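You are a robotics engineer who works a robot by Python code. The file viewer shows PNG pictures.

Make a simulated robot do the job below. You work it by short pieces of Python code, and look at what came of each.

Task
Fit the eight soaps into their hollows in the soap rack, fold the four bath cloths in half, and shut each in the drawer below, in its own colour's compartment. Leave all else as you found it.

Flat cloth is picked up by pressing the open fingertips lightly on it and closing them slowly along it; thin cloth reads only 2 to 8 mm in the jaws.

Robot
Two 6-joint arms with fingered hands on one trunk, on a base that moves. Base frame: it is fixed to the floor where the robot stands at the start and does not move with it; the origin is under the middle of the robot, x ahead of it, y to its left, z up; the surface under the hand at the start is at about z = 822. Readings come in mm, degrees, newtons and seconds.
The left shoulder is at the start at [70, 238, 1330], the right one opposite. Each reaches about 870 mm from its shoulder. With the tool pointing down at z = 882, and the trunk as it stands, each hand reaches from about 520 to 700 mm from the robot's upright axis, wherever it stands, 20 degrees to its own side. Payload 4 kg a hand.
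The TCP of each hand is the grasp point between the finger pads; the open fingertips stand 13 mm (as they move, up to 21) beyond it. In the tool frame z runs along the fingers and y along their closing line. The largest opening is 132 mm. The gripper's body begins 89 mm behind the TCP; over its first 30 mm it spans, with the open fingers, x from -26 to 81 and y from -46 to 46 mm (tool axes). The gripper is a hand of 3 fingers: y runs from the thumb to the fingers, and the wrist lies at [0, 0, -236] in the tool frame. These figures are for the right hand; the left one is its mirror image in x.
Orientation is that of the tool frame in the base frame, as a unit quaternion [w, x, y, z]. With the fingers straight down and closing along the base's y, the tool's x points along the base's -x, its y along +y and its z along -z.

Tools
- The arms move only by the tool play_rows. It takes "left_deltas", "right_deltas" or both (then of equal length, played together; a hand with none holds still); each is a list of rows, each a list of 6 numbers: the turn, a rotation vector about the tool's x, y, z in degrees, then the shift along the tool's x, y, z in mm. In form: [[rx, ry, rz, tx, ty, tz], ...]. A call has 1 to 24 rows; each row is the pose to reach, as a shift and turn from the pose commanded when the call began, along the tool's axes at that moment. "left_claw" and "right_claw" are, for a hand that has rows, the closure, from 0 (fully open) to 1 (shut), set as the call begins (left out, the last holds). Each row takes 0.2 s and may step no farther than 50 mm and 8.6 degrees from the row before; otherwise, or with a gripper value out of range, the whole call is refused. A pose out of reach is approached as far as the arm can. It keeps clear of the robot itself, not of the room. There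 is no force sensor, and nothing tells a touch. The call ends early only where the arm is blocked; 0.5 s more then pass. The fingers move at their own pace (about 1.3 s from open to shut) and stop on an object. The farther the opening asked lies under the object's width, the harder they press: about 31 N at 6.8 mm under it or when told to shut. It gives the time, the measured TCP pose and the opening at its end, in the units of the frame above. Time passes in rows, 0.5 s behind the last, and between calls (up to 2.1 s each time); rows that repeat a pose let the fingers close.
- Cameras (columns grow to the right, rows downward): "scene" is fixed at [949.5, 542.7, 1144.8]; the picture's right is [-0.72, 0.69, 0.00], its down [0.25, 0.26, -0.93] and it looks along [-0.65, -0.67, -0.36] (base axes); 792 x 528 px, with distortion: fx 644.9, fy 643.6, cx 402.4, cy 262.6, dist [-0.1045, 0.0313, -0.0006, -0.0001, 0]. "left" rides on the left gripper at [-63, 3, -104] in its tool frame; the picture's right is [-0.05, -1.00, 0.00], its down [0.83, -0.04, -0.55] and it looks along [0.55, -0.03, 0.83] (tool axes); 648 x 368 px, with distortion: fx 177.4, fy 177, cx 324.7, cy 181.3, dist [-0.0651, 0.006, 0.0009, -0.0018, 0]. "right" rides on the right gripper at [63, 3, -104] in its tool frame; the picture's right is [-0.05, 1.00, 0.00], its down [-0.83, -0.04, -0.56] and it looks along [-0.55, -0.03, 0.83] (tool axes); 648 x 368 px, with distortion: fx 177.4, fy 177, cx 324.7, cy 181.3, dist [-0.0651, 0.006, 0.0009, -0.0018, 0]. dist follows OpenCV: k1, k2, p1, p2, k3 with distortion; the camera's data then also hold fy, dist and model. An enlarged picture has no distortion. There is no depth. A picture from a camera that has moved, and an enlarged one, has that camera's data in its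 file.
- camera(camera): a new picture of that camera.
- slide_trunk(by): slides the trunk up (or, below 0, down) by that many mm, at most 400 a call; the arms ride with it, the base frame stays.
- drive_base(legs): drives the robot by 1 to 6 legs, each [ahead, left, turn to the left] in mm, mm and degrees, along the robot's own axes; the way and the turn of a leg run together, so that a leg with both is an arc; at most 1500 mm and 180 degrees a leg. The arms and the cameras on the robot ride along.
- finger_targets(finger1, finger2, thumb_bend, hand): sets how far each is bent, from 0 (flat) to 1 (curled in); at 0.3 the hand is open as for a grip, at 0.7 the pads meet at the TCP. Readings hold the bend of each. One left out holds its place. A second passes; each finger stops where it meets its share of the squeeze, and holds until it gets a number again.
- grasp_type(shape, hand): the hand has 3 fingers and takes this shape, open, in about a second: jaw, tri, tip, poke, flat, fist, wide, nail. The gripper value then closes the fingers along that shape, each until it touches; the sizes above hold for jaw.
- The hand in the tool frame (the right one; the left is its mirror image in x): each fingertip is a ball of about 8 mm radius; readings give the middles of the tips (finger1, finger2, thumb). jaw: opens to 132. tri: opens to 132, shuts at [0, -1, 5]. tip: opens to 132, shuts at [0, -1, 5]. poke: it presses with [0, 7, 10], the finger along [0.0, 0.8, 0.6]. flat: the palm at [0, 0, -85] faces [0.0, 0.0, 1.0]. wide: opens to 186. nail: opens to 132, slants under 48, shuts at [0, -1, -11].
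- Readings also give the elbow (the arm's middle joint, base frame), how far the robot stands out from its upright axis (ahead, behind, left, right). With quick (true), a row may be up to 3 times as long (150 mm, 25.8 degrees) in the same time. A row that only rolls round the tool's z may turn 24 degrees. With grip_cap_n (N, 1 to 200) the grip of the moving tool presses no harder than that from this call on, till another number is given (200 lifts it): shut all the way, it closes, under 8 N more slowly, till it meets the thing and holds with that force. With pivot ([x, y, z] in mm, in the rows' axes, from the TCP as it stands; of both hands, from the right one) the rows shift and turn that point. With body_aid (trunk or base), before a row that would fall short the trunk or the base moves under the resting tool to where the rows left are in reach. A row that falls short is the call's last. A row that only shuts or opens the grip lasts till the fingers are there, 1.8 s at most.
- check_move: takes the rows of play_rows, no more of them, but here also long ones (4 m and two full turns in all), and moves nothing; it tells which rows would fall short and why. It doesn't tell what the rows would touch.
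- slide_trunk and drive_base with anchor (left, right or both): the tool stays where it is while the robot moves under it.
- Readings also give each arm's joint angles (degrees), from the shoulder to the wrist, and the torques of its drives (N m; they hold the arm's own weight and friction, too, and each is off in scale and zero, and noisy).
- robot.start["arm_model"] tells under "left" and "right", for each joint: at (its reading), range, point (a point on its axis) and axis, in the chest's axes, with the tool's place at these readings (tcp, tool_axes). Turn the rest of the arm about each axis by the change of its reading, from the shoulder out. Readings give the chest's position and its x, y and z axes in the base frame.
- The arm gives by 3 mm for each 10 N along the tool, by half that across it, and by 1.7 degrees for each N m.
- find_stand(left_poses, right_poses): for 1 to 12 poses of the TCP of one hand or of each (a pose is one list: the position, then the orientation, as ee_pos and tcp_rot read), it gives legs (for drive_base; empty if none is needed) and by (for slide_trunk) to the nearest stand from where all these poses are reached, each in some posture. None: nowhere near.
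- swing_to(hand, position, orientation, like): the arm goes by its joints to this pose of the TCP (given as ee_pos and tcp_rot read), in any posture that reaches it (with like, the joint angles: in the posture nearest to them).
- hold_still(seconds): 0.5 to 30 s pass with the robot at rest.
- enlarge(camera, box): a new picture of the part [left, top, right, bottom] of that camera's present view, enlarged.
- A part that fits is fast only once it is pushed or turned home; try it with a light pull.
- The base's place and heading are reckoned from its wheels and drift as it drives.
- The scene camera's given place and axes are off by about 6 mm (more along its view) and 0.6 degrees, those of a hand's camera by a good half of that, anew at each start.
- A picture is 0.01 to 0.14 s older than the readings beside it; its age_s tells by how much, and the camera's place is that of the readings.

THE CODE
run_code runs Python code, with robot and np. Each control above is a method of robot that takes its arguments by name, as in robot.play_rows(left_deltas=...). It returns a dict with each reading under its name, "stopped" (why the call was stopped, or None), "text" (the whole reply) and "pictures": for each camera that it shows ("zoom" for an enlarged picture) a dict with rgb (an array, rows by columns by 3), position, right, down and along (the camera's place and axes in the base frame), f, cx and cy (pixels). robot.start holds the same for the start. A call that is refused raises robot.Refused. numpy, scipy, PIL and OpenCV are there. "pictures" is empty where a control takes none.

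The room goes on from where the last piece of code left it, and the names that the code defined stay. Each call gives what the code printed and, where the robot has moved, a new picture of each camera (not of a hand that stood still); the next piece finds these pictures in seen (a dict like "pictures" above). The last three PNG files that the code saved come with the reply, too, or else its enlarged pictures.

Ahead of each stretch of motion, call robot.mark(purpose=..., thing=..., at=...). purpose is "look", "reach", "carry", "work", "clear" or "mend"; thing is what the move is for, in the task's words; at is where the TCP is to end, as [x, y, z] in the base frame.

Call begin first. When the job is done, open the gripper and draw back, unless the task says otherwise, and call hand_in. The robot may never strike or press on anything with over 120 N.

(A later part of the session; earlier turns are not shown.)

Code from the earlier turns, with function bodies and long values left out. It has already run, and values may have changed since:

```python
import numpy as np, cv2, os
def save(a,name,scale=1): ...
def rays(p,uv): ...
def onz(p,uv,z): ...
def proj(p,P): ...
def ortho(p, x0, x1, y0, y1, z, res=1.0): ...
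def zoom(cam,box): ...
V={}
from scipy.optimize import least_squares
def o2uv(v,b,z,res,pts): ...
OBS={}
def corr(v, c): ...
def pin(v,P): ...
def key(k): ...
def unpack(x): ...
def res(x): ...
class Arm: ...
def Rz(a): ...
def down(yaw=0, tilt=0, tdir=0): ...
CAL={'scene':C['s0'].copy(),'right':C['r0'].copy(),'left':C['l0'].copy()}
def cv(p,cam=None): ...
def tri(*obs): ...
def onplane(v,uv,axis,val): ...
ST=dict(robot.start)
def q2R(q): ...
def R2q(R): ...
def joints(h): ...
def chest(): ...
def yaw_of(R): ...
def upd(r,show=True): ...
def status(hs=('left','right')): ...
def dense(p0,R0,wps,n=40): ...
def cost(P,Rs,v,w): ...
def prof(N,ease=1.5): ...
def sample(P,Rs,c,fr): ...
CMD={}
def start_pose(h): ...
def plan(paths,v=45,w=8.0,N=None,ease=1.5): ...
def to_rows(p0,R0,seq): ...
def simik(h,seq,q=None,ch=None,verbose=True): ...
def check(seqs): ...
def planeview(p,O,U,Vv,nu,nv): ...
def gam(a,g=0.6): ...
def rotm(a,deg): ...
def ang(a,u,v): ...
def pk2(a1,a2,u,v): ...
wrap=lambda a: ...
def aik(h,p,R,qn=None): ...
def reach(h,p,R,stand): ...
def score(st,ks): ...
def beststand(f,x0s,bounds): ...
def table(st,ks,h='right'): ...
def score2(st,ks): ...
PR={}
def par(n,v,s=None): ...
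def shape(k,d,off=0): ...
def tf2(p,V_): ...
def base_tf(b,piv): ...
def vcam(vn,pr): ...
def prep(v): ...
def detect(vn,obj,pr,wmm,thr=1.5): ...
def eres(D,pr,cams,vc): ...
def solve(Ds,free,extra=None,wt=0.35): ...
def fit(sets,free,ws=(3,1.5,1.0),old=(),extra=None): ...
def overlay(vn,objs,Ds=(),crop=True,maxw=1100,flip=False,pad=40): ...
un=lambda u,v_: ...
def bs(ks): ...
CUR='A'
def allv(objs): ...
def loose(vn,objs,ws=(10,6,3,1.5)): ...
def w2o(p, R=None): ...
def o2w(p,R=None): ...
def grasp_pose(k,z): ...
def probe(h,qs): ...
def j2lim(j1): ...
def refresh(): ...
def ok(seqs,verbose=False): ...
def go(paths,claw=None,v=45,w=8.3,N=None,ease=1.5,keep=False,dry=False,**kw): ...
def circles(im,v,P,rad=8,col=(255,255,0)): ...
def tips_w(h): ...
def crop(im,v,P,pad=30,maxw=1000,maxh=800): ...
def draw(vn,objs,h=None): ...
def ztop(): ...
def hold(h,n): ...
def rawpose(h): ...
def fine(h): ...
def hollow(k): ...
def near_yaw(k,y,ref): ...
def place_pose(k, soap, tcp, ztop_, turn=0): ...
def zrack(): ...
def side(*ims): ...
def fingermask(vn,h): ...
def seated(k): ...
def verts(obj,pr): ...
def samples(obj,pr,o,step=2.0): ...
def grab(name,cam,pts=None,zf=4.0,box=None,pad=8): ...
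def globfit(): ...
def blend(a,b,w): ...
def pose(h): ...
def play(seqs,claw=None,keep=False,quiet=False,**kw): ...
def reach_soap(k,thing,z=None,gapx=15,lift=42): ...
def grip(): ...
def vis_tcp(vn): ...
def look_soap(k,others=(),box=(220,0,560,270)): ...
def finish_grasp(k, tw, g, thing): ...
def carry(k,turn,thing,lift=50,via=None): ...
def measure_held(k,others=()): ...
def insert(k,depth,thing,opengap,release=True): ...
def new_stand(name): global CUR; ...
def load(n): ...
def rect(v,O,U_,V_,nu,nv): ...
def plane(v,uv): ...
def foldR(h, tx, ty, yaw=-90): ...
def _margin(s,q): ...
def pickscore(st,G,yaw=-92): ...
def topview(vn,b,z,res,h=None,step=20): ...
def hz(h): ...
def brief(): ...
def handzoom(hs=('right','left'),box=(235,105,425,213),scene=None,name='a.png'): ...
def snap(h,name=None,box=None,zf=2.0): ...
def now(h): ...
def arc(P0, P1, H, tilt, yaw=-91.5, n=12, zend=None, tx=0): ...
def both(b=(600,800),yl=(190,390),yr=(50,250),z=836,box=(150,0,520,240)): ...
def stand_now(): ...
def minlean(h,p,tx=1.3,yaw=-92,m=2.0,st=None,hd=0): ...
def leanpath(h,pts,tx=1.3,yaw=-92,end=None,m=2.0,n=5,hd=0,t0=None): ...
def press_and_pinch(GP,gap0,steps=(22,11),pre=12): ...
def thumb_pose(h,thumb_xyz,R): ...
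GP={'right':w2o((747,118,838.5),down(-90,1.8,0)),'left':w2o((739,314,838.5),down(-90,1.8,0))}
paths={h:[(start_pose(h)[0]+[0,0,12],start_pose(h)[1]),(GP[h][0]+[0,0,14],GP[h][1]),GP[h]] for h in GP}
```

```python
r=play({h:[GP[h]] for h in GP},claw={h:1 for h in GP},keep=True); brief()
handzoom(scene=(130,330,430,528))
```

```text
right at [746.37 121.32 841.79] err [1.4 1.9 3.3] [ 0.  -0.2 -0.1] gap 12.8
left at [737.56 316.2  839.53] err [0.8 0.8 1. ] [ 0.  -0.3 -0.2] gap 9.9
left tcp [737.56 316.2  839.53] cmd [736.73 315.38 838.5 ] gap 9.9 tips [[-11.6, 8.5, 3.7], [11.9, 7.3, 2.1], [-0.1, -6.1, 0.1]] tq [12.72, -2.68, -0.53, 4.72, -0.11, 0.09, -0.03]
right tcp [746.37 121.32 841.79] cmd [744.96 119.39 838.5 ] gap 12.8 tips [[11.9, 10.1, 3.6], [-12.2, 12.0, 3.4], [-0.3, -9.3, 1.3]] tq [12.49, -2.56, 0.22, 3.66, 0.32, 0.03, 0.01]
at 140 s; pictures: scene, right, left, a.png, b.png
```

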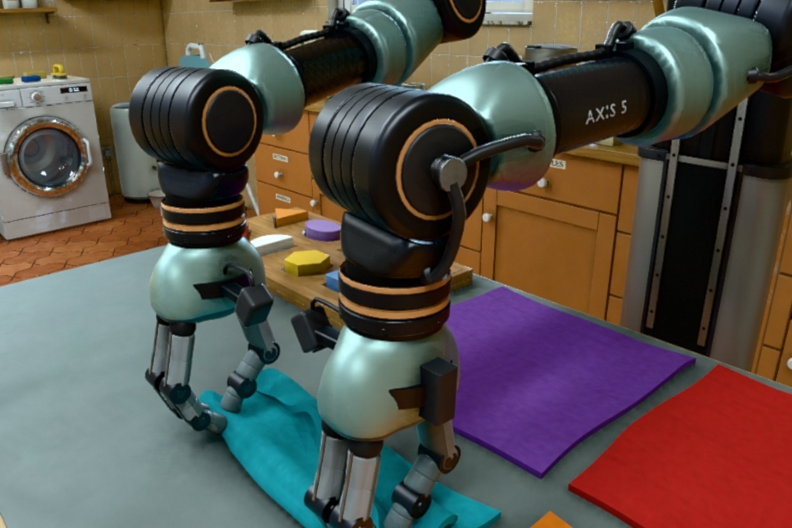

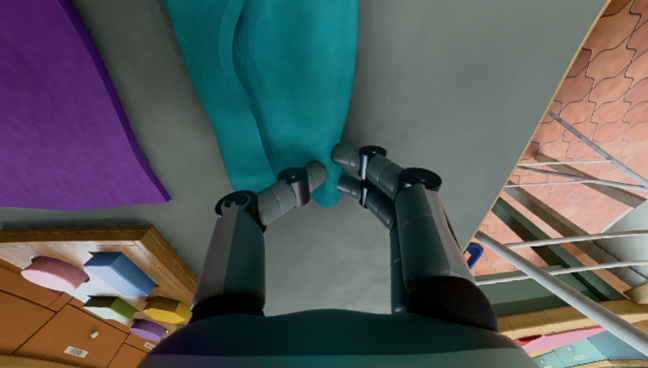

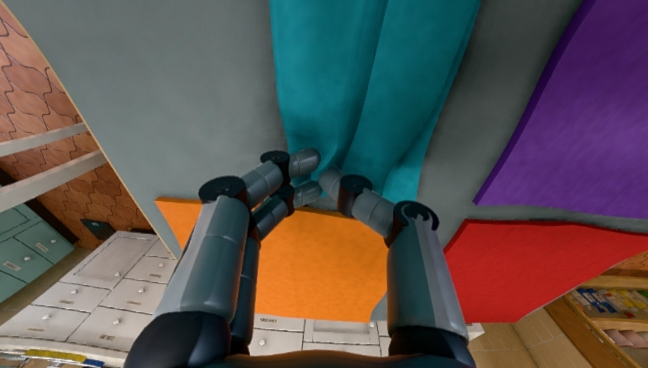

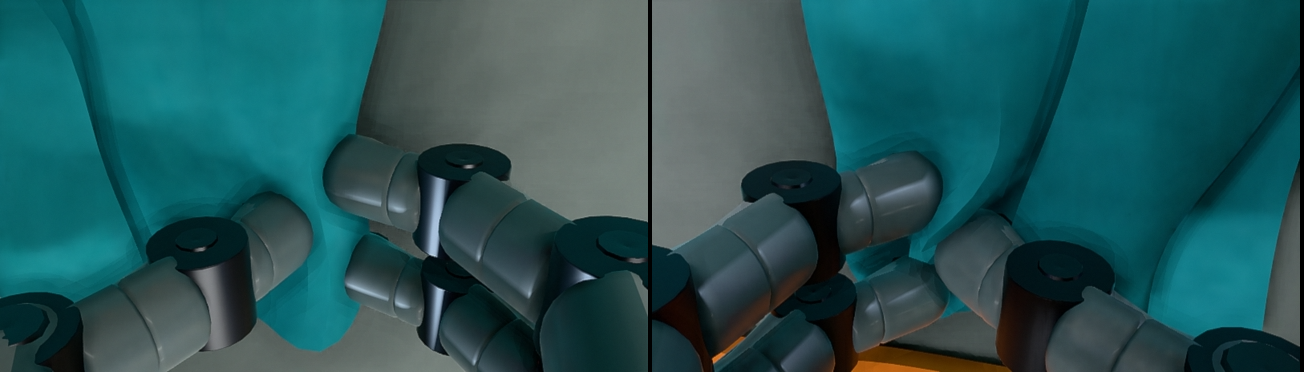

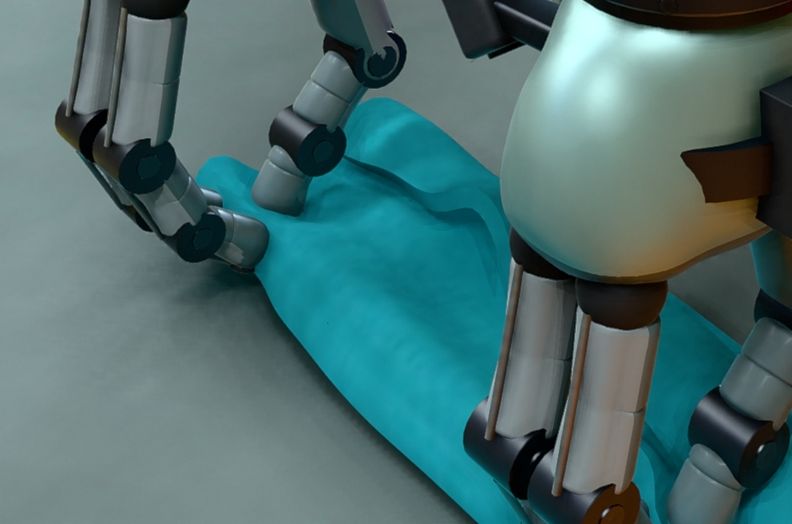

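```python
paths={}
for h in GP:
    p0=GP[h][0]; paths[h],T=leanpath(h,[p0+[0,0,20],np.array([748,p0[1],995])],tx=1.8,yaw=-90); print(T.round(0))
robot.mark(purpose='work',thing='teal bath cloth',at=paths['right'][-1][0].tolist())
r=go(paths,v=24,ease=2); brief()
```

```text
[0. 0. 0. 0. 0. 0. 0. 0. 0. 0. 1.]
[1. 2. 2. 3. 4. 4. 5. 6. 6. 6. 4.]
right n 9 ik err 0.0 margins [110.   3.  29. 153.  10. 160.] max step 6 end q [  46.  -16.   60.  -11. -105.    8.]
left n 9 ik err 0.0 margins [107.   3.  37. 157.  10. 162.] max step 5 end q [  45.  -14.   62.   -6. -105.    8.]
right at [749.85 119.47 994.53] err [ 1.9  0.1 -0.5] [-0.3 -0.  -0.1] gap 11.5
left at [747.49 315.34 995.23] err [-0.5 -0.   0.2] [ 0.   0.2 -0. ] gap 9.3
left tcp [747.49 315.34 995.23] cmd [747.74 315.36 995.11] gap 9.3 tips [[-11.6, 8.5, 3.7], [11.8, 6.8, 1.7], [-0.1, -6.1, 0.1]] tq [16.57, -2.89, -0.07, 5.88, 0.11, 0.12, -0.06]
right tcp [749.85 119.47 994.53] cmd [748.93 119.43 994.76] gap 11.5 tips [[12.1, 8.6, 3.3], [-11.5, 11.3, 4.4], [0.4, -7.7, 0.9]] tq [17.21, -3.23, 0.06, 5.06, 0.12, 0.02, 0.03]
at 143 s; pictures: scene, right, left
```

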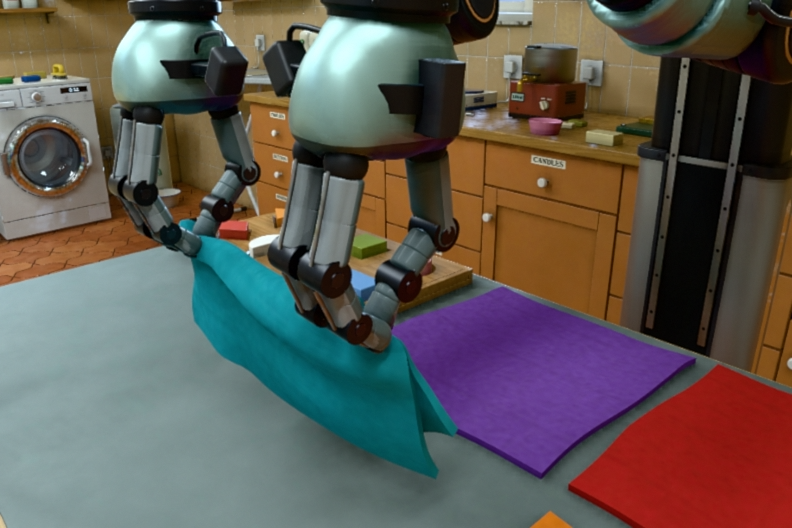

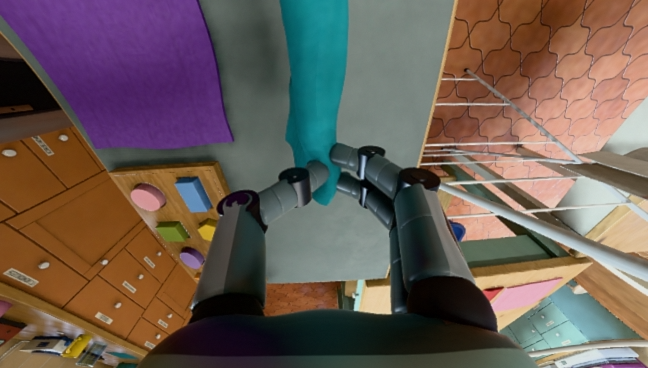

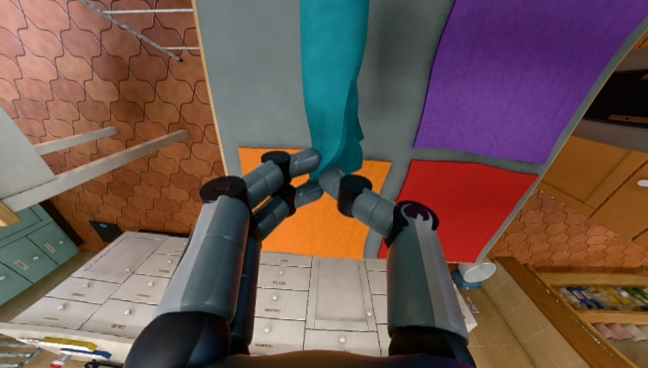

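```python
z=zoom('scene',(150,195,500,500)); zs=cv(z,'scene'); save(z['rgb'],'a.png')
zl=zoom('left',(260,60,420,220)); zr=zoom('right',(245,60,405,220)); save(side(zl['rgb'],zr['rgb']),'b.png')
s=now('scene')
for nm,uv in[('far L',(437,478)),('near L',(457,432)),('far R',(192,315)),('far mid',(290,405))]:
    print(nm,[onplane(s,[uv],0,x)[0].round(0) for x in(725,745,765)])
```

```text
far L [array([725., 341., 893.]), array([745., 359., 915.]), array([765., 377., 938.])]
near L [array([725., 355., 932.]), array([745., 372., 951.]), array([765., 389., 970.])]
far R [array([725.,  39., 893.]), array([745.,  84., 916.]), array([765., 130., 938.])]
far mid [array([725., 190., 871.]), array([745., 222., 895.]), array([765., 254., 920.])]
at 144 s; pictures: a.png, b.png
```

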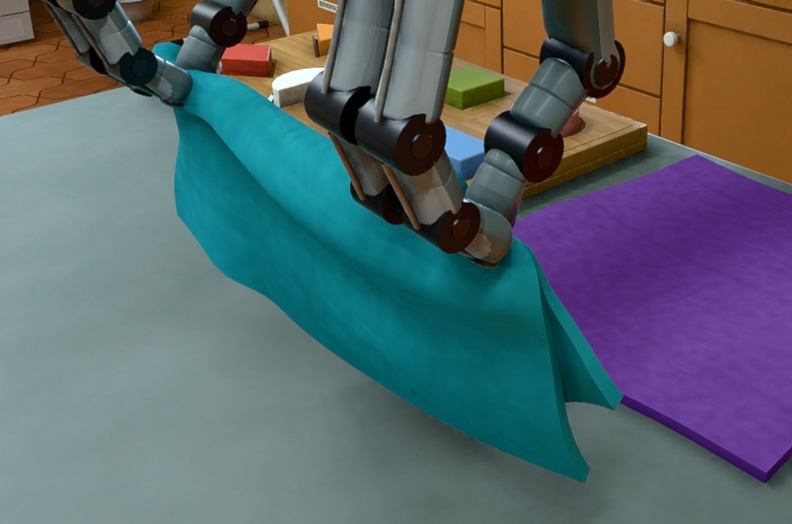

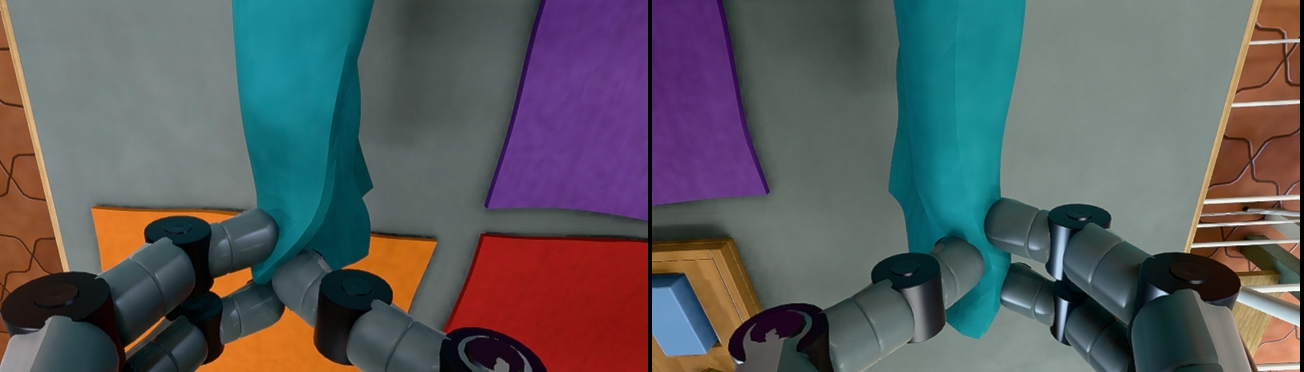

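```python
def zc(z,h):
    z=dict(z); z['cam']=h
    if h!='scene': z['stand']=CUR
    V['tmpz']=z; return vcam('tmpz',PR)
ZL,ZR,ZS=zc(zl,'left'),zc(zr,'right'),zc(z,'scene')
for a in[(368,260),(372,187),(362,195),(325,277)]:
    for b in[(618,405),(587,481),(527,243)]:
        P,e=tri((ZL,a),(ZS,b)); print(a,b,P.round(0),e)
print(tri((ZR,(889-652,190)),(ZS,(176,212))),tri((ZR,(978-652,337)),(ZS,(165,45))))
z2=zoom('scene',(340,310,490,490)); z3=zoom('left',(290,120,400,215)); save(side(z2['rgb'],z3['rgb']),'a.png')
z4=zoom('left',(250,0,400,130)); z5=zoom('right',(250,0,400,130)); save(side(z4['rgb'],z5['rgb']),'b.png')
```

```text
(368, 260) (618, 405) [708. 342. 917.] [3.2, 3.2]
(368, 260) (587, 481) [713. 346. 896.] [13.9, 13.9]
(368, 260) (527, 243) [723. 314. 975.] [4.4, 4.4]
(372, 187) (618, 405) [697. 319. 894.] [8.7, 8.7]
(372, 187) (587, 481) [700. 320. 865.] [1.8, 1.8]
(372, 187) (527, 243) [716. 297. 963.] [3.3, 3.3]
(362, 195) (618, 405) [702. 322. 898.] [9.2, 9.2]
(362, 195) (587, 481) [706. 324. 871.] [1.1, 1.1]
(362, 195) (527, 243) [719. 300. 965.] [3.7, 3.7]
(325, 277) (618, 405) [726. 351. 928.] [2.1, 2.1]
(325, 277) (587, 481) [732. 355. 908.] [7.5, 7.5]
(325, 277) (527, 243) [734. 322. 980.] [0.8, 0.8]
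(array([732.87, 111.06, 922.33]), [22.0, 22.0]) (array([ 747.64,   95.52, 1000.33]), [3.1, 3.1])
at 144 s; pictures: a.png, b.png
```

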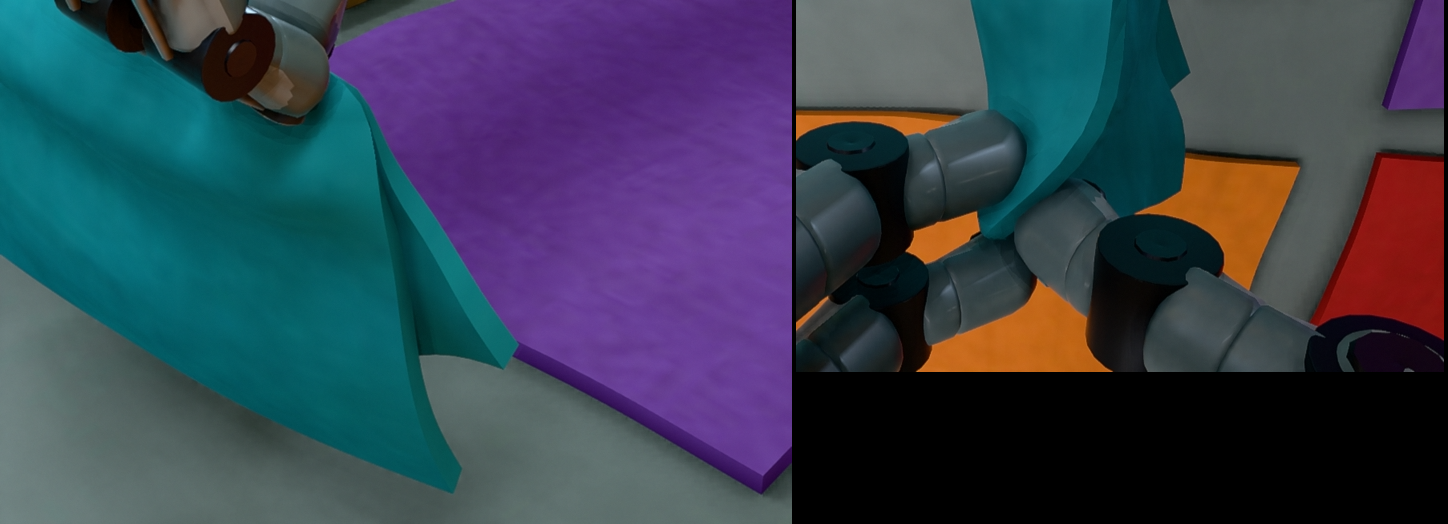

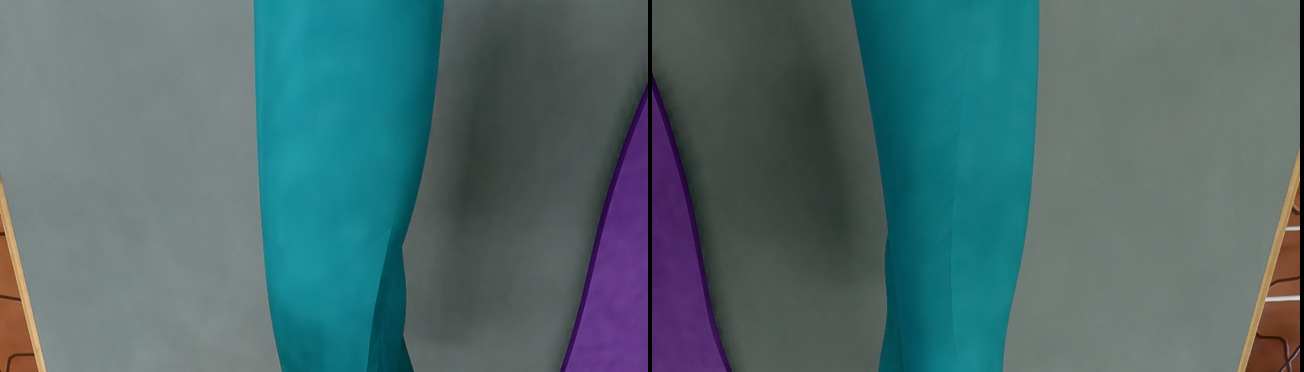

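```python
paths={}
for h,xe,xs in(('right',772,645),('left',758,645)):
    p0=start_pose(h)[0]; y=p0[1]
    pts=[(xs+25,y,992),(xs,y,975),(xs+12,y,945),(xs+55,y,898),(xe-22,y,860),(xe,y,849)]
    W=[]; P=[p0]
    for p in pts: a=P[-1]; P+=[a+(np.array(p)-a)*s for s in(.5,1)]
    tx=[float(np.interp(p[0],[740,775],[1.8,8]))*(1 if p[2]<900 else 0)+(0 if p[2]<900 else float(np.interp(p[0],[650,748],[9,1.8]))) for p in P]
    T=np.array([minlean(h,p,t,-90) for p,t in zip(P,tx)],float); print(h,T,np.round(tx))
    paths[h]=[(p,foldR(h,t,l,-90)) for p,t,l in list(zip(P,tx,T))[1:]]
pl=go(paths,v=24,w=6,ease=2,dry=True)
```

```text
right [ 0.5 14.  22.5 24.  25.5 24.5 23.5 20.5 13.5  5.   0.   0.   0. ] [2. 5. 8. 8. 9. 9. 8. 7. 2. 2. 4. 6. 7.]
left [ 4.5 16.  23.  24.5 26.  25.5 24.5 21.5 15.  10.5  4.   1.5  0. ] [2. 5. 8. 8. 9. 9. 8. 7. 2. 2. 2. 3. 5.]
right n 16 ik err 0.0 margins [ 83.   2.  29. 147.   5. 160.] max step 12 end q [ 47. -14.  31. -11. -72.  12.]
left n 16 ik err 0.0 margins [ 83.   2.  34. 144.   5. 161.] max step 11 end q [ 45. -13.  36. -10. -77.  11.]
at 144 s; pictures: scene
```

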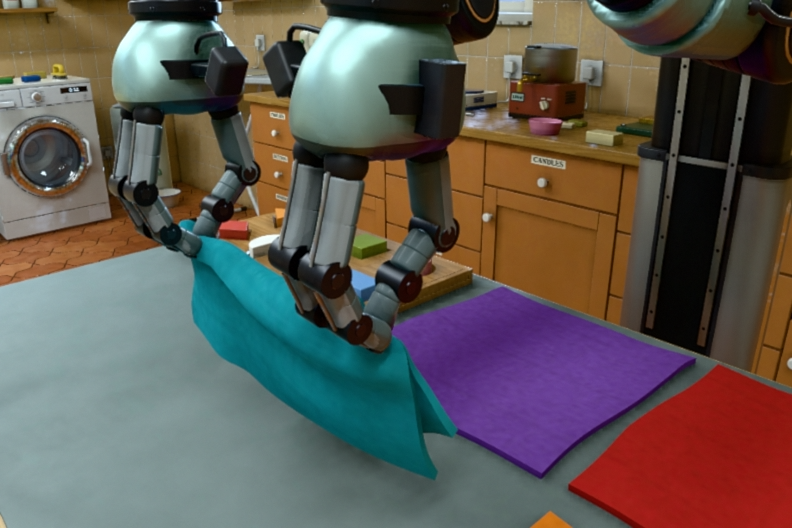

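```python
robot.mark(purpose='mend',thing='teal bath cloth',at=paths['right'][-1][0].tolist())
r=play(pl); assert not r['stopped']; brief()
save(zoom('scene',(130,300,530,528))['rgb'],'b.png')
```

```text
right at [771.54 119.45 849.4 ] err [-0.5  0.   0.4] [0.  0.  0.3] gap 11.1
left at [758.94 314.17 847.48] err [ 0.9 -1.2 -1.5] [-0.1 -0.3 -0. ] gap 9.1
left tcp [758.94 314.17 847.48] cmd [758.47 314.76 848.24] gap 9.1 tips [[-11.6, 8.5, 3.7], [11.8, 6.8, 1.7], [-0.1, -6.1, 0.1]] tq [16.31, -3.71, -0.26, 6.61, -0.05, 0.13, -0.06]
right tcp [771.54 119.45 849.4 ] cmd [771.77 119.44 849.2 ] gap 11.1 tips [[11.4, 9.3, 3.7], [-11.5, 11.3, 4.4], [0.4, -7.7, 0.9]] tq [16.58, -3.3, -0.2, 5.45, 0.02, 0.28, -0.03]
at 147 s; pictures: scene, right, left, b.png
```

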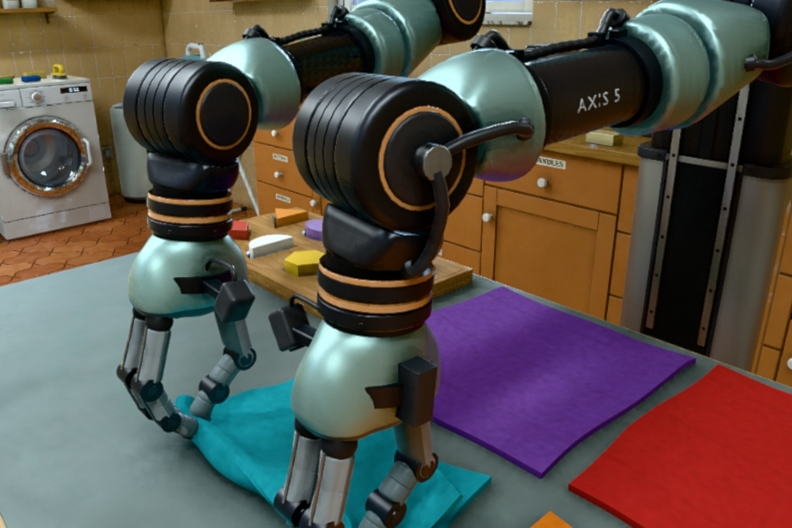

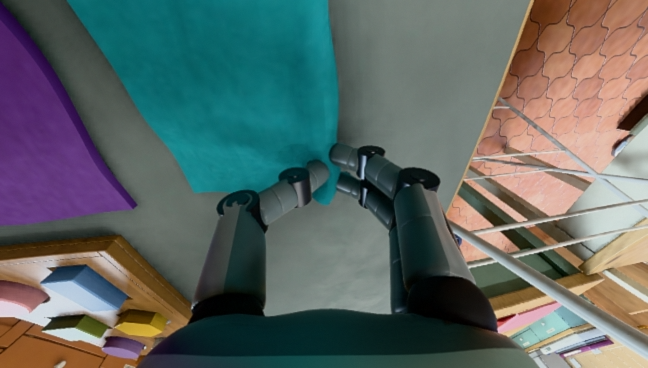

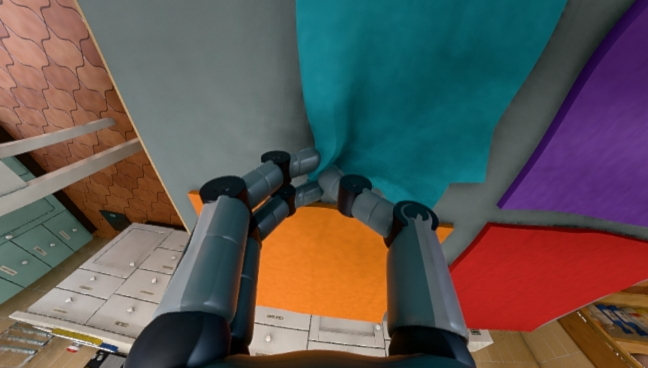

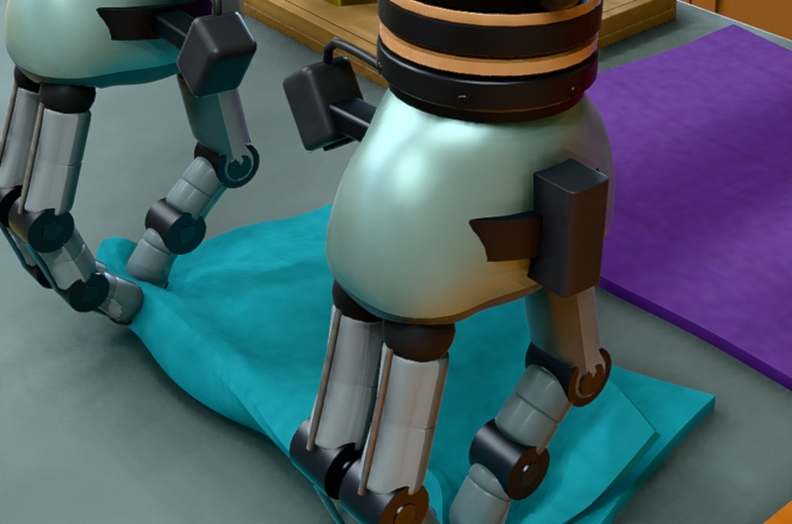

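```python
robot.mark(purpose='clear',thing='teal bath cloth',at=(start_pose('right')[0]+[-25,0,50]).tolist())
paths={}
for h in('right','left'):
    p0,R0=start_pose(h); e=np.array([742,p0[1],900])
    paths[h]=[(p0+[0,0,12],R0),(e,foldR(h,1.8,minlean(h,e,1.8,-90)+1,-90))]
r=go(paths,v=22,claw={'left':1-50/132,'right':1-50/132})
both(b=(600,800),box=(60,0,600,240),z=829)
```

```text
right n 5 ik err 0.0 margins [108.   4.  31. 153.  24. 160.] max step 6 end q [ 42. -15.  50. -10. -91.   9.]
left n 5 ik err 0.0 margins [107.   3.  34. 154.  24. 161.] max step 6 end q [ 41. -12.  52.  -3. -91.   8.]
right at [742.08 120.92 899.98] err [ 0.1  1.5 -0. ] [0.  0.1 0.2] gap 50.5
left at [743.49 316.89 900.29] err [1.5 2.1 0.3] [-0.1 -0.   0.2] gap 50.1
[[777.3  131.38 896.65]
 [777.67 107.79 895.73]
 [709.26 118.75 894.56]] [[778.65 303.36 897.  ]
 [778.97 327.31 895.28]
 [711.6  315.03 895.52]]
at 149 s; pictures: scene, right, left, a.png
```

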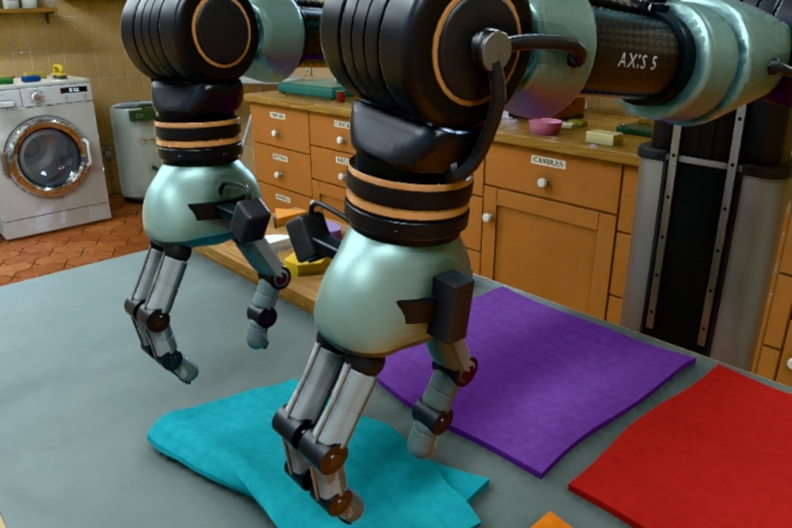

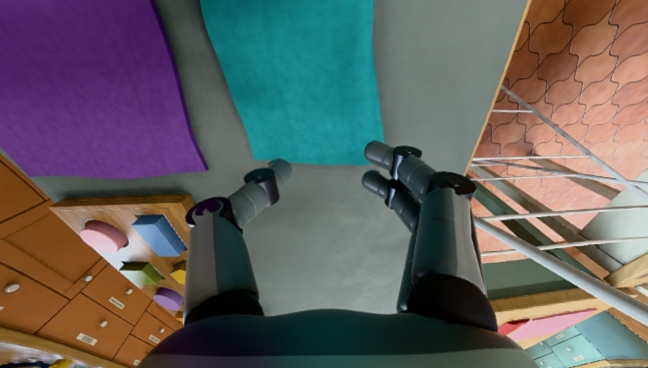

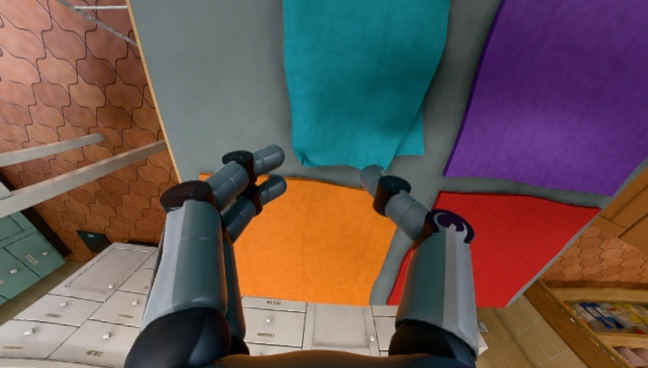

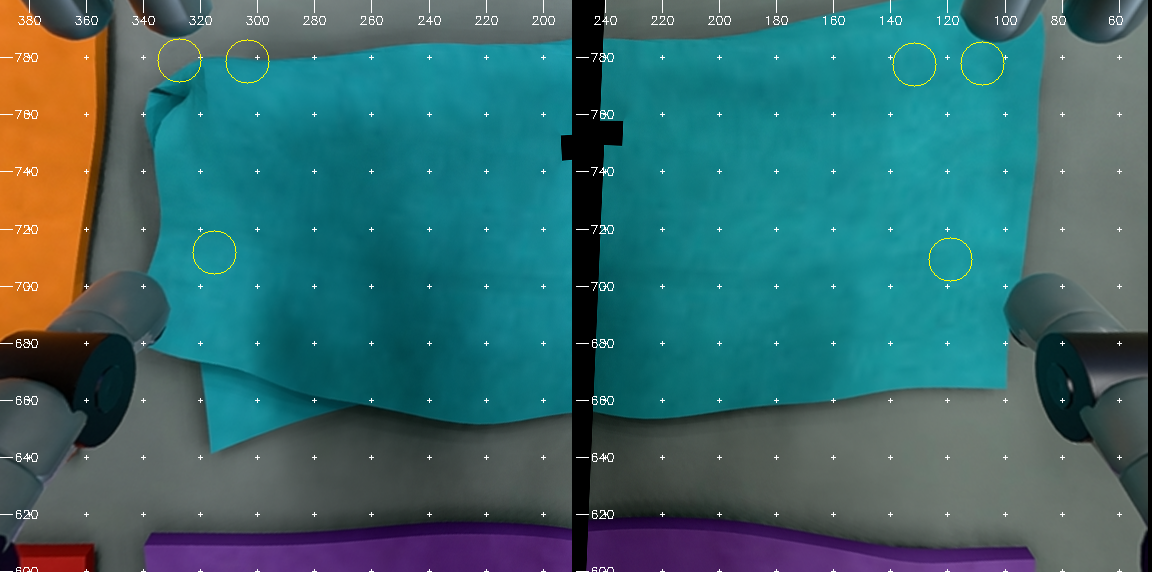

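```python
for c in CAL: CAL[c]=PR['cam_'+c].copy()
v=vcam('l1',PR)
def frontview(v,x,y0,y1,z0,z1,res,step=50):
    im=gam(planeview(v,(x,y1,z1),(0,-res,0),(0,0,-res),int((y1-y0)/res),int((z1-z0)/res)),.7)
    for y in np.arange(np.ceil(y0/step)*step,y1,step): c=int((y1-y)/res); cv2.putText(im,str(int(y)),(c-10,12),0,.4,(255,255,255)); cv2.line(im,(c,14),(c,22),(255,255,255))
    for z in np.arange(np.ceil(z0/step)*step,z1,step): cv2.putText(im,'-'+str(int(z)),(0,int((z1-z)/res)+4),0,.4,(255,255,255))
    return im
save(np.concatenate([frontview(v,336,-400,660,640,850,1),frontview(v,348,-400,660,640,850,1)]),'a.png')
kb=proj(v,[[348,140,710]])[0].astype(int); c=gam(v['rgb'][kb[1]-70:kb[1]+70,kb[0]-90:kb[0]+90],.7); save(c,'b.png',4); print(kb)
```

```text
[919 633]
at 149 s; pictures: a.png, b.png
```

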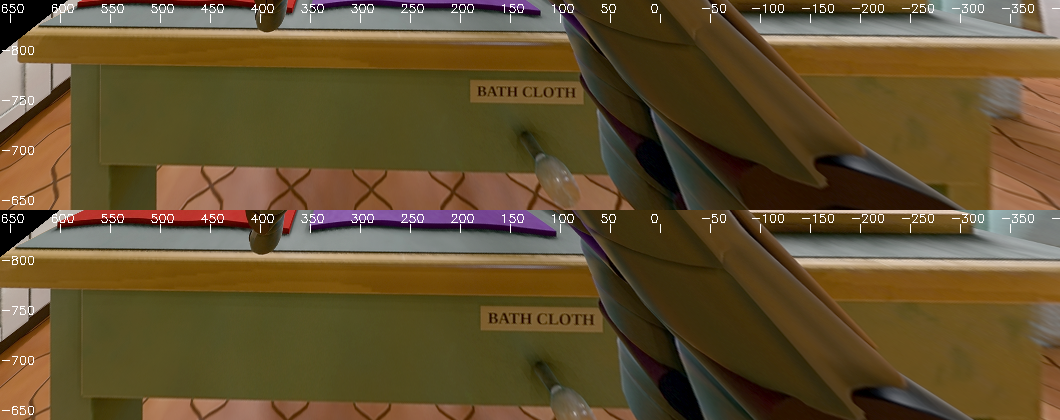

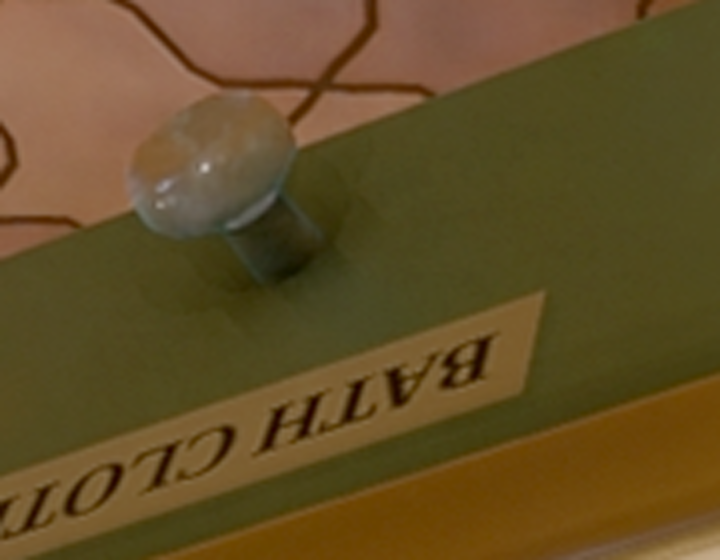

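```python
robot.mark(purpose='reach',thing='the drawer knob',at=[245,140,752])
b=ST['robot x, y, heading']; r=upd(robot.drive_base(legs=[[-252-b[0],376-b[1],0]])); CMD.clear(); status(); new_stand('E')
RK=down(-0.7,32,-0.7); p0,R0=pose('right')
pre=w2o((243,140,752))
paths={'right':[(p0+[-25,-70,-6],down(-68,6,0)),((280,160,862),down(-35,18,0)),((245,143,800),down(-10,28,0)),(pre,RK)]}
pl=go(paths,v=40,dry=True)
```

```text
left [374.11 483.61 900.9 ] yaw -89.3 z [ 0.03 -0.11 -0.99] gap 50.1 q [ 39.8 -12.4  54.6  -3.8 -92.2   7.7]
right [374.48 288.39 899.93] yaw -89.4 z [ 0.03  0.02 -1.  ] gap 50.4 q [ 40.7 -15.   52.6 -10.6 -92.1   9. ]
t 151.8 base [-242.6, 378.0, 0.5] chest z 1360.1
right n 13 ik err 0.0 margins [ 58.   4.  46. 154.  21.  83.] max step 10 end q [ -8.   0.  88.  -1. -48. -89.]
at 152 s; pictures: scene, right, left
```

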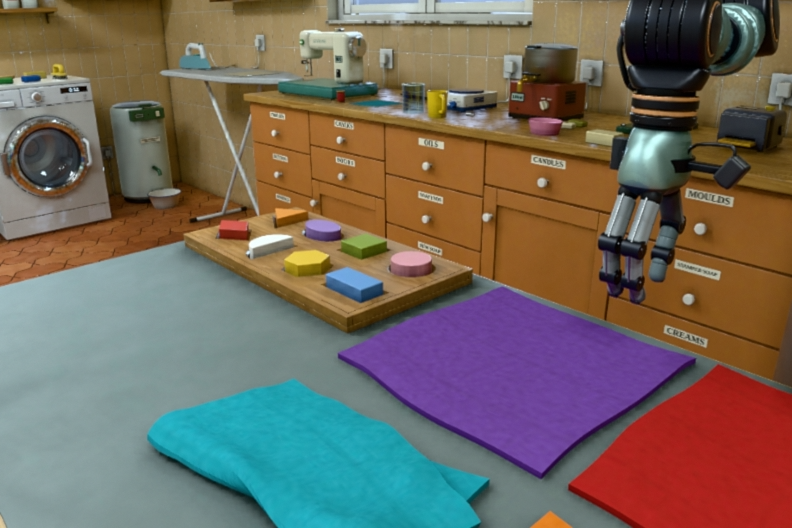

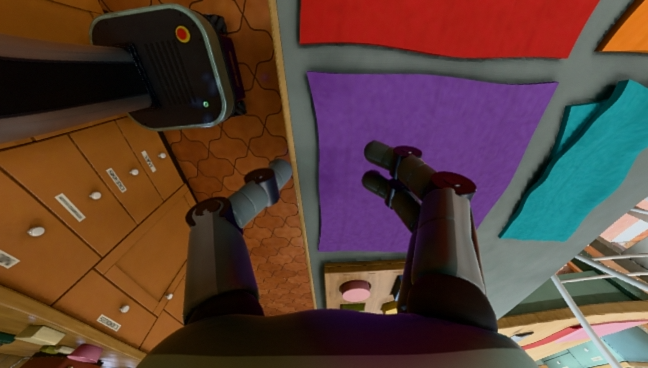

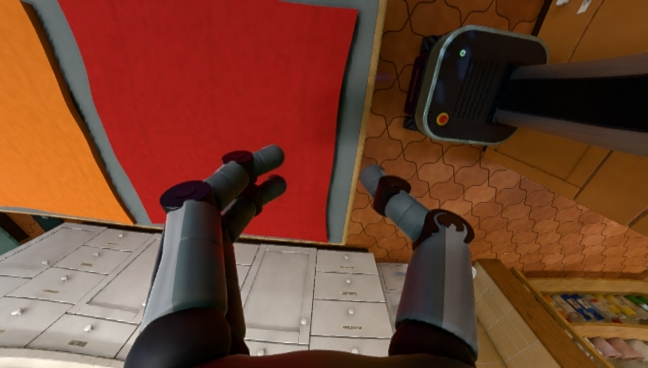

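```python
ZC=827.4
KP={k:onz(vcam('s0',PR),OBS['s0'][k],ZC)[0] for k in OBS['s0'] if k.startswith('C_')}
KL={k:onz(vcam('l0',PR),OBS['l0'][k],ZC)[0] for k in OBS['l0'] if k.startswith('C_')}
print(KP,KL)
KP={**KL,**KP}
def corner(h,P,hue=None,r=14):
    # enlarged top view round a world point, for reading off
    v=now(h); uv=proj(v,P)[0]; z=zoom(h,(int(uv[0]-54),int(uv[1]-31),int(uv[0]+54),int(uv[1]+31))); w=zc(z,h); b=(P[0]-r*2,P[0]+r*2,P[1]-r*2,P[1]+r*2)
    im=ortho(w,*b,P[2],.25); c=im.shape[0]//2; cv2.drawMarker(im,(c,c),(255,255,255),cv2.MARKER_CROSS,14,1); return im
save(side(*[corner('right',KP[k]) for k in('C_p_nl','C_p_fl','C_p_nr','C_r_nr')],corner('left',KP['C_r_nr'])),'a.png')
```

```text
{'C_p_fl': array([608.16, 338.77, 827.4 ]), 'C_p_fr': array([600.77,  88.75, 827.4 ]), 'C_p_nr': array([348.27,  98.73, 827.4 ]), 'C_r_fr': array([604.34, 359.6 , 827.4 ]), 'C_t_nl': array([641.73, 345.08, 827.4 ]), 'C_t_nr': array([633.94,  95.03, 827.4 ]), 'C_t_fr': array([886.77,  85.51, 827.4 ]), 'C_o_nr': array([637.41, 365.92, 827.4 ])} {'C_p_fl': array([607.3 , 338.56, 827.4 ]), 'C_p_fr': array([601.33,  88.58, 827.4 ]), 'C_p_nl': array([356.45, 347.93, 827.4 ]), 'C_r_fr': array([603.86, 359.72, 827.4 ]), 'C_r_fl': array([610.8 , 609.71, 827.4 ]), 'C_r_nr': array([352.48, 368.71, 827.4 ])}
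Traceback (most recent call last):
  File "code91", line 11, in <module>
    save(side(*[corner('right',KP[k]) for k in('C_p_nl','C_p_fl','C_p_nr','C_r_nr')],corner('left',KP['C_r_nr'])),'a.png')
                                                                                     ~~~~~~^^^^^^^^^^^^^^^^^^^^^
  File "code91", line 9, in corner
    v=now(h); uv=proj(v,P)[0]; z=zoom(h,(int(uv[0]-54),int(uv[1]-31),int(uv[0]+54),int(uv[1]+31))); w=zc(z,h); b=(P[0]-r*2,P[0]+r*2,P[1]-r*2,P[1]+r*2)
                                 ~~~~^^^^^^^^^^^^^^^^^^^^^^^^^^^^^^^^^^^^^^^^^^^^^^^^^^^^^^^^^^^^^
  File "code3", line 4, in zoom
    r=robot.enlarge(camera=cam,box=list(box)); p=r['pictures']['zoom']; return p
Refused: -22 is not a number from 0 to 368
at 152 s; pictures: 686_zoom.png, 688_zoom.png, 690_zoom.png
```

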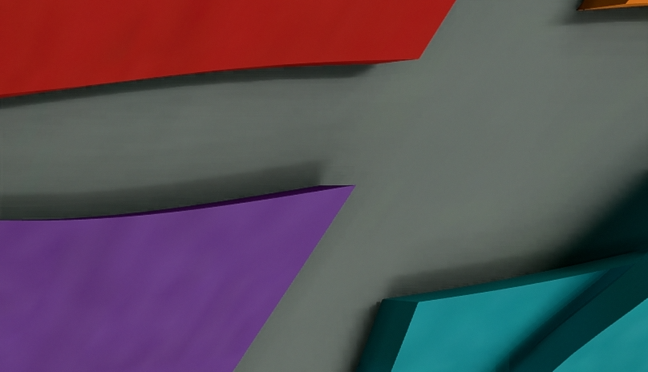

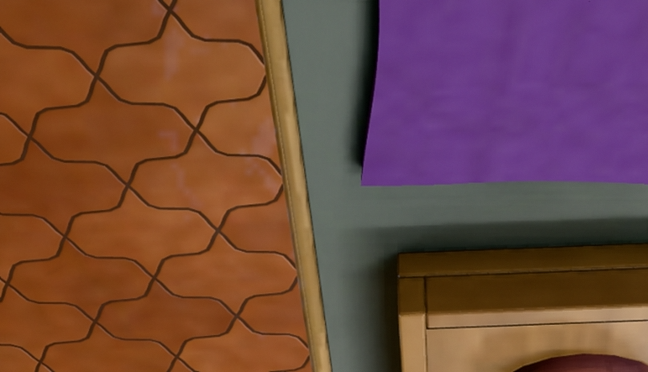

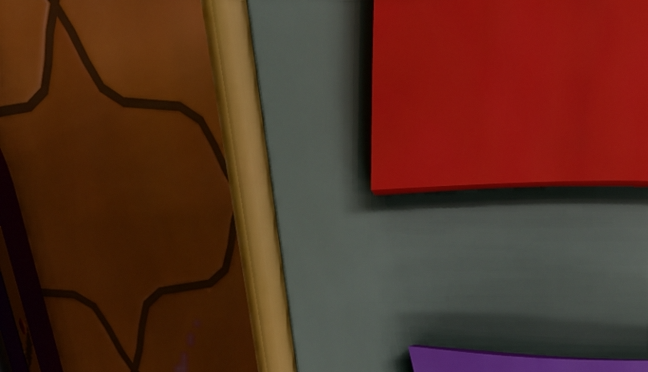

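```python
def locate(obs,show=True):
    # obs: list of (hand, pixel, world point); fits this stand's drift
    cams={}
    for h,_,_ in obs:
        if h not in cams: now(h); cams[h]='tmp_'+h
    n='st_'+CUR; x0=PR[n].copy()
    def f(x):
        pr=dict(PR); pr[n]=x; o=[]
        for h,uv,P in obs: o+=list((onz(vcam(cams[h],pr),[uv],P[2])[0]-P)[:2]/1.5)
        return np.r_[o,(x-x0)/[10,10,.5]]
    s=least_squares(f,x0); PR[n]=s.x; print('drift',s.x,'res',(s.fun[:-3]*1.5).round(1))
locate([('right',(307,72),KP['C_p_nl']),('right',(557,82),KP['C_p_fl']),('right',(318,250),KP['C_p_nr']),('right',(299,43),KP['C_r_nr']),('left',(358,10),KP['C_r_nr'])])
pre,RKo=w2o((243,140,752),RK)
paths={'right':[(p0+[-25,-70,-6],down(-68,6,0)),(w2o((280,160,862)),down(-35,18,0)),(w2o((245,143,800)),down(-10,28,0)),(pre,RKo)]}
robot.mark(purpose='reach',thing='the drawer knob',at=pre.tolist())
r=go(paths,v=40,claw={'right':1-56/132})
save(zoom('right',(240,90,410,186))['rgb'][::-1,::-1],'a.png')
```

```text
drift [-3.35  1.49 -0.37] res [ 0.6 -1.2 -1.2 -1.1  1.8  2.4  0.1 -0.3 -1.2  0.1]
right n 13 ik err 0.0 margins [ 59.   4.  47. 154.  21.  83.] max step 10 end q [ -7.   0.  87.  -0. -48. -89.]
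right at [247.21 140.23 750.97] err [-0.7 -1.5 -1. ] [-0.   0.1 -0. ] gap 55.1
at 156 s; pictures: scene, right, a.png
```

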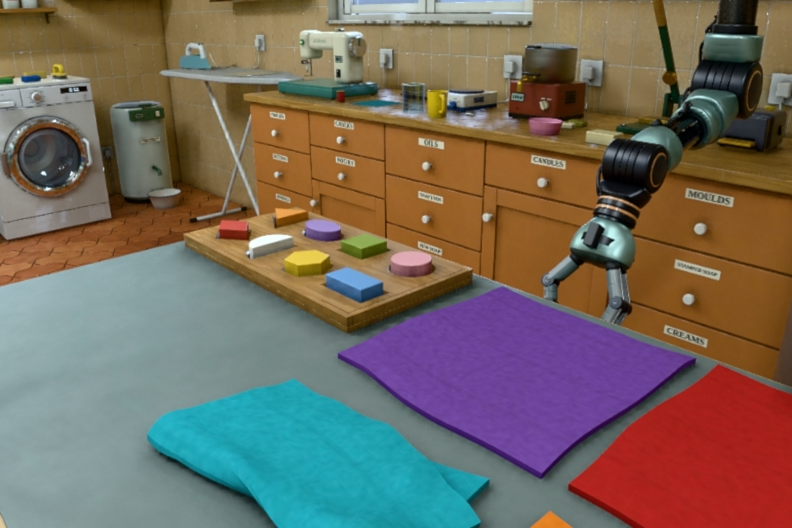

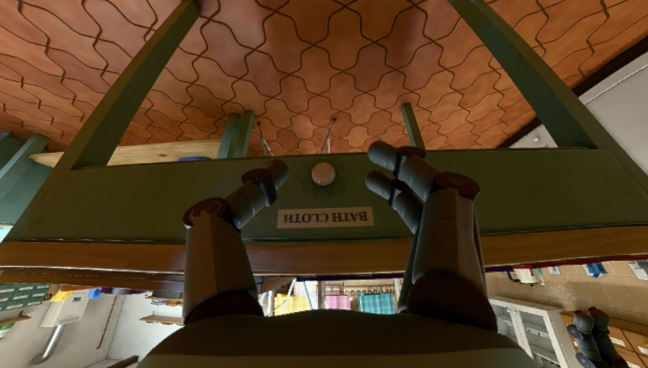

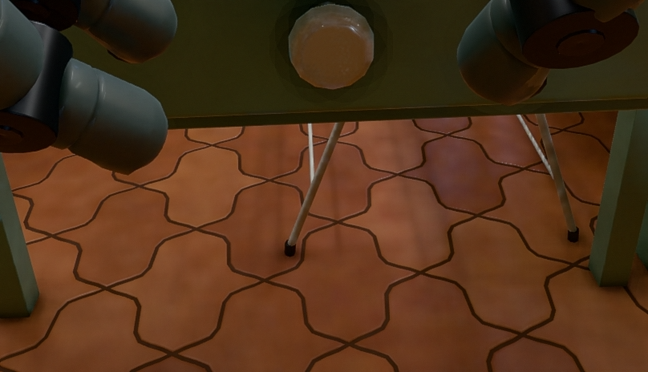

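```python
zk=zoom('right',(262,150,392,240)); ZK=zc(zk,'right'); save(gam(zk['rgb'],.6),'a.png',1.5)
v=vcam('l1',PR); toL=lambda u,w:(kb[0]-90+u/4,kb[1]-70+w/4)
w=now('right')
print('knob head',tri((v,toL(213,165)),(w,(323,173.5))))
print('label corners',tri((v,toL(546,291)),(w,(372,206))),tri((v,toL(526,389)),(w,(374,226))))
```

```text
knob head (array([317.27, 131.19, 711.49]), [2.1, 2.1])
label corners (array([338.79, 187.54, 747.08]), [1.9, 1.9]) (array([338.57, 187.63, 770.08]), [2.9, 2.9])
at 156 s; pictures: a.png
```

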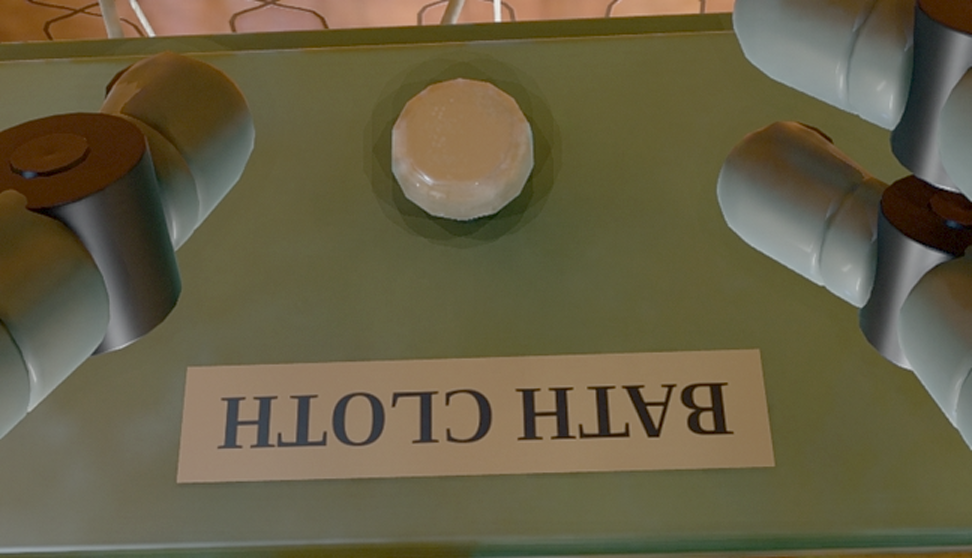

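```python
print(onplane(ZK,[(462/1.5,150/1.5)],0,315),onplane(v,[toL(283,258)],0,338.5),onplane(ZK,[(392/1.5,150/1.5),(533/1.5,150/1.5)],0,315))
kn=np.array([316,131.0,712]); kn[1:]=onplane(ZK,[(462/1.5,150/1.5)],0,315)[0,1:]
gp,gR=w2o(kn-RK@[0,-.5,4.7],RK); print(kn,gp)
robot.mark(purpose='reach',thing='the drawer knob',at=gp.tolist())
r=go({'right':[(gp-gR[:,2]*22+[-12,0,0],gR),(gp,gR)]},v=20,keep=True)
r=play(hold('right',1),claw={'right':1},keep=True,grip_cap_n=30); brief()
save(gam(zoom('right',(255,110,395,215))['rgb']),'a.png')
```

```text
[[315.   130.25 715.25]] [[338.5  130.28 708.87]] [[315.   116.94 714.58]
 [315.   143.62 715.92]]
[316.   130.25 715.25] [318.47 132.94 719.23]
right n 6 ik err 0.0 margins [ 60.  11.  59. 163.  68.  82.] max step 6 end q [  9.   1.  63.   1. -39. -90.]
right at [319.49 134.96 718.79] err [ 1.   2.  -0.4] [ 0.   0.1 -0. ] gap 55.1
right at [319.29 134.72 718.59] err [ 0.8  1.8 -0.6] [ 0.   0.1 -0. ] gap 19.5
left tcp [374.27 483.26 901.13] cmd [374.27 483.26 901.13] gap 50.1 tips [[-11.8, 32.7, 5.6], [12.2, 33.1, 4.8], [0.1, -34.3, 3.7]] tq [16.22, -3.24, -0.39, 6.42, 0.16, 0.12, -0.07]
right tcp [319.29 134.72 718.59] cmd [318.47 132.94 719.23] gap 19.5 tips [[12.2, 18.4, 4.6], [-11.6, 13.3, 5.3], [0.1, -21.6, 5.4]] tq [9.38, -0.14, -0.02, 5.18, 0.18, 0.43, 0.0]
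at 159 s; pictures: scene, right, a.png
```

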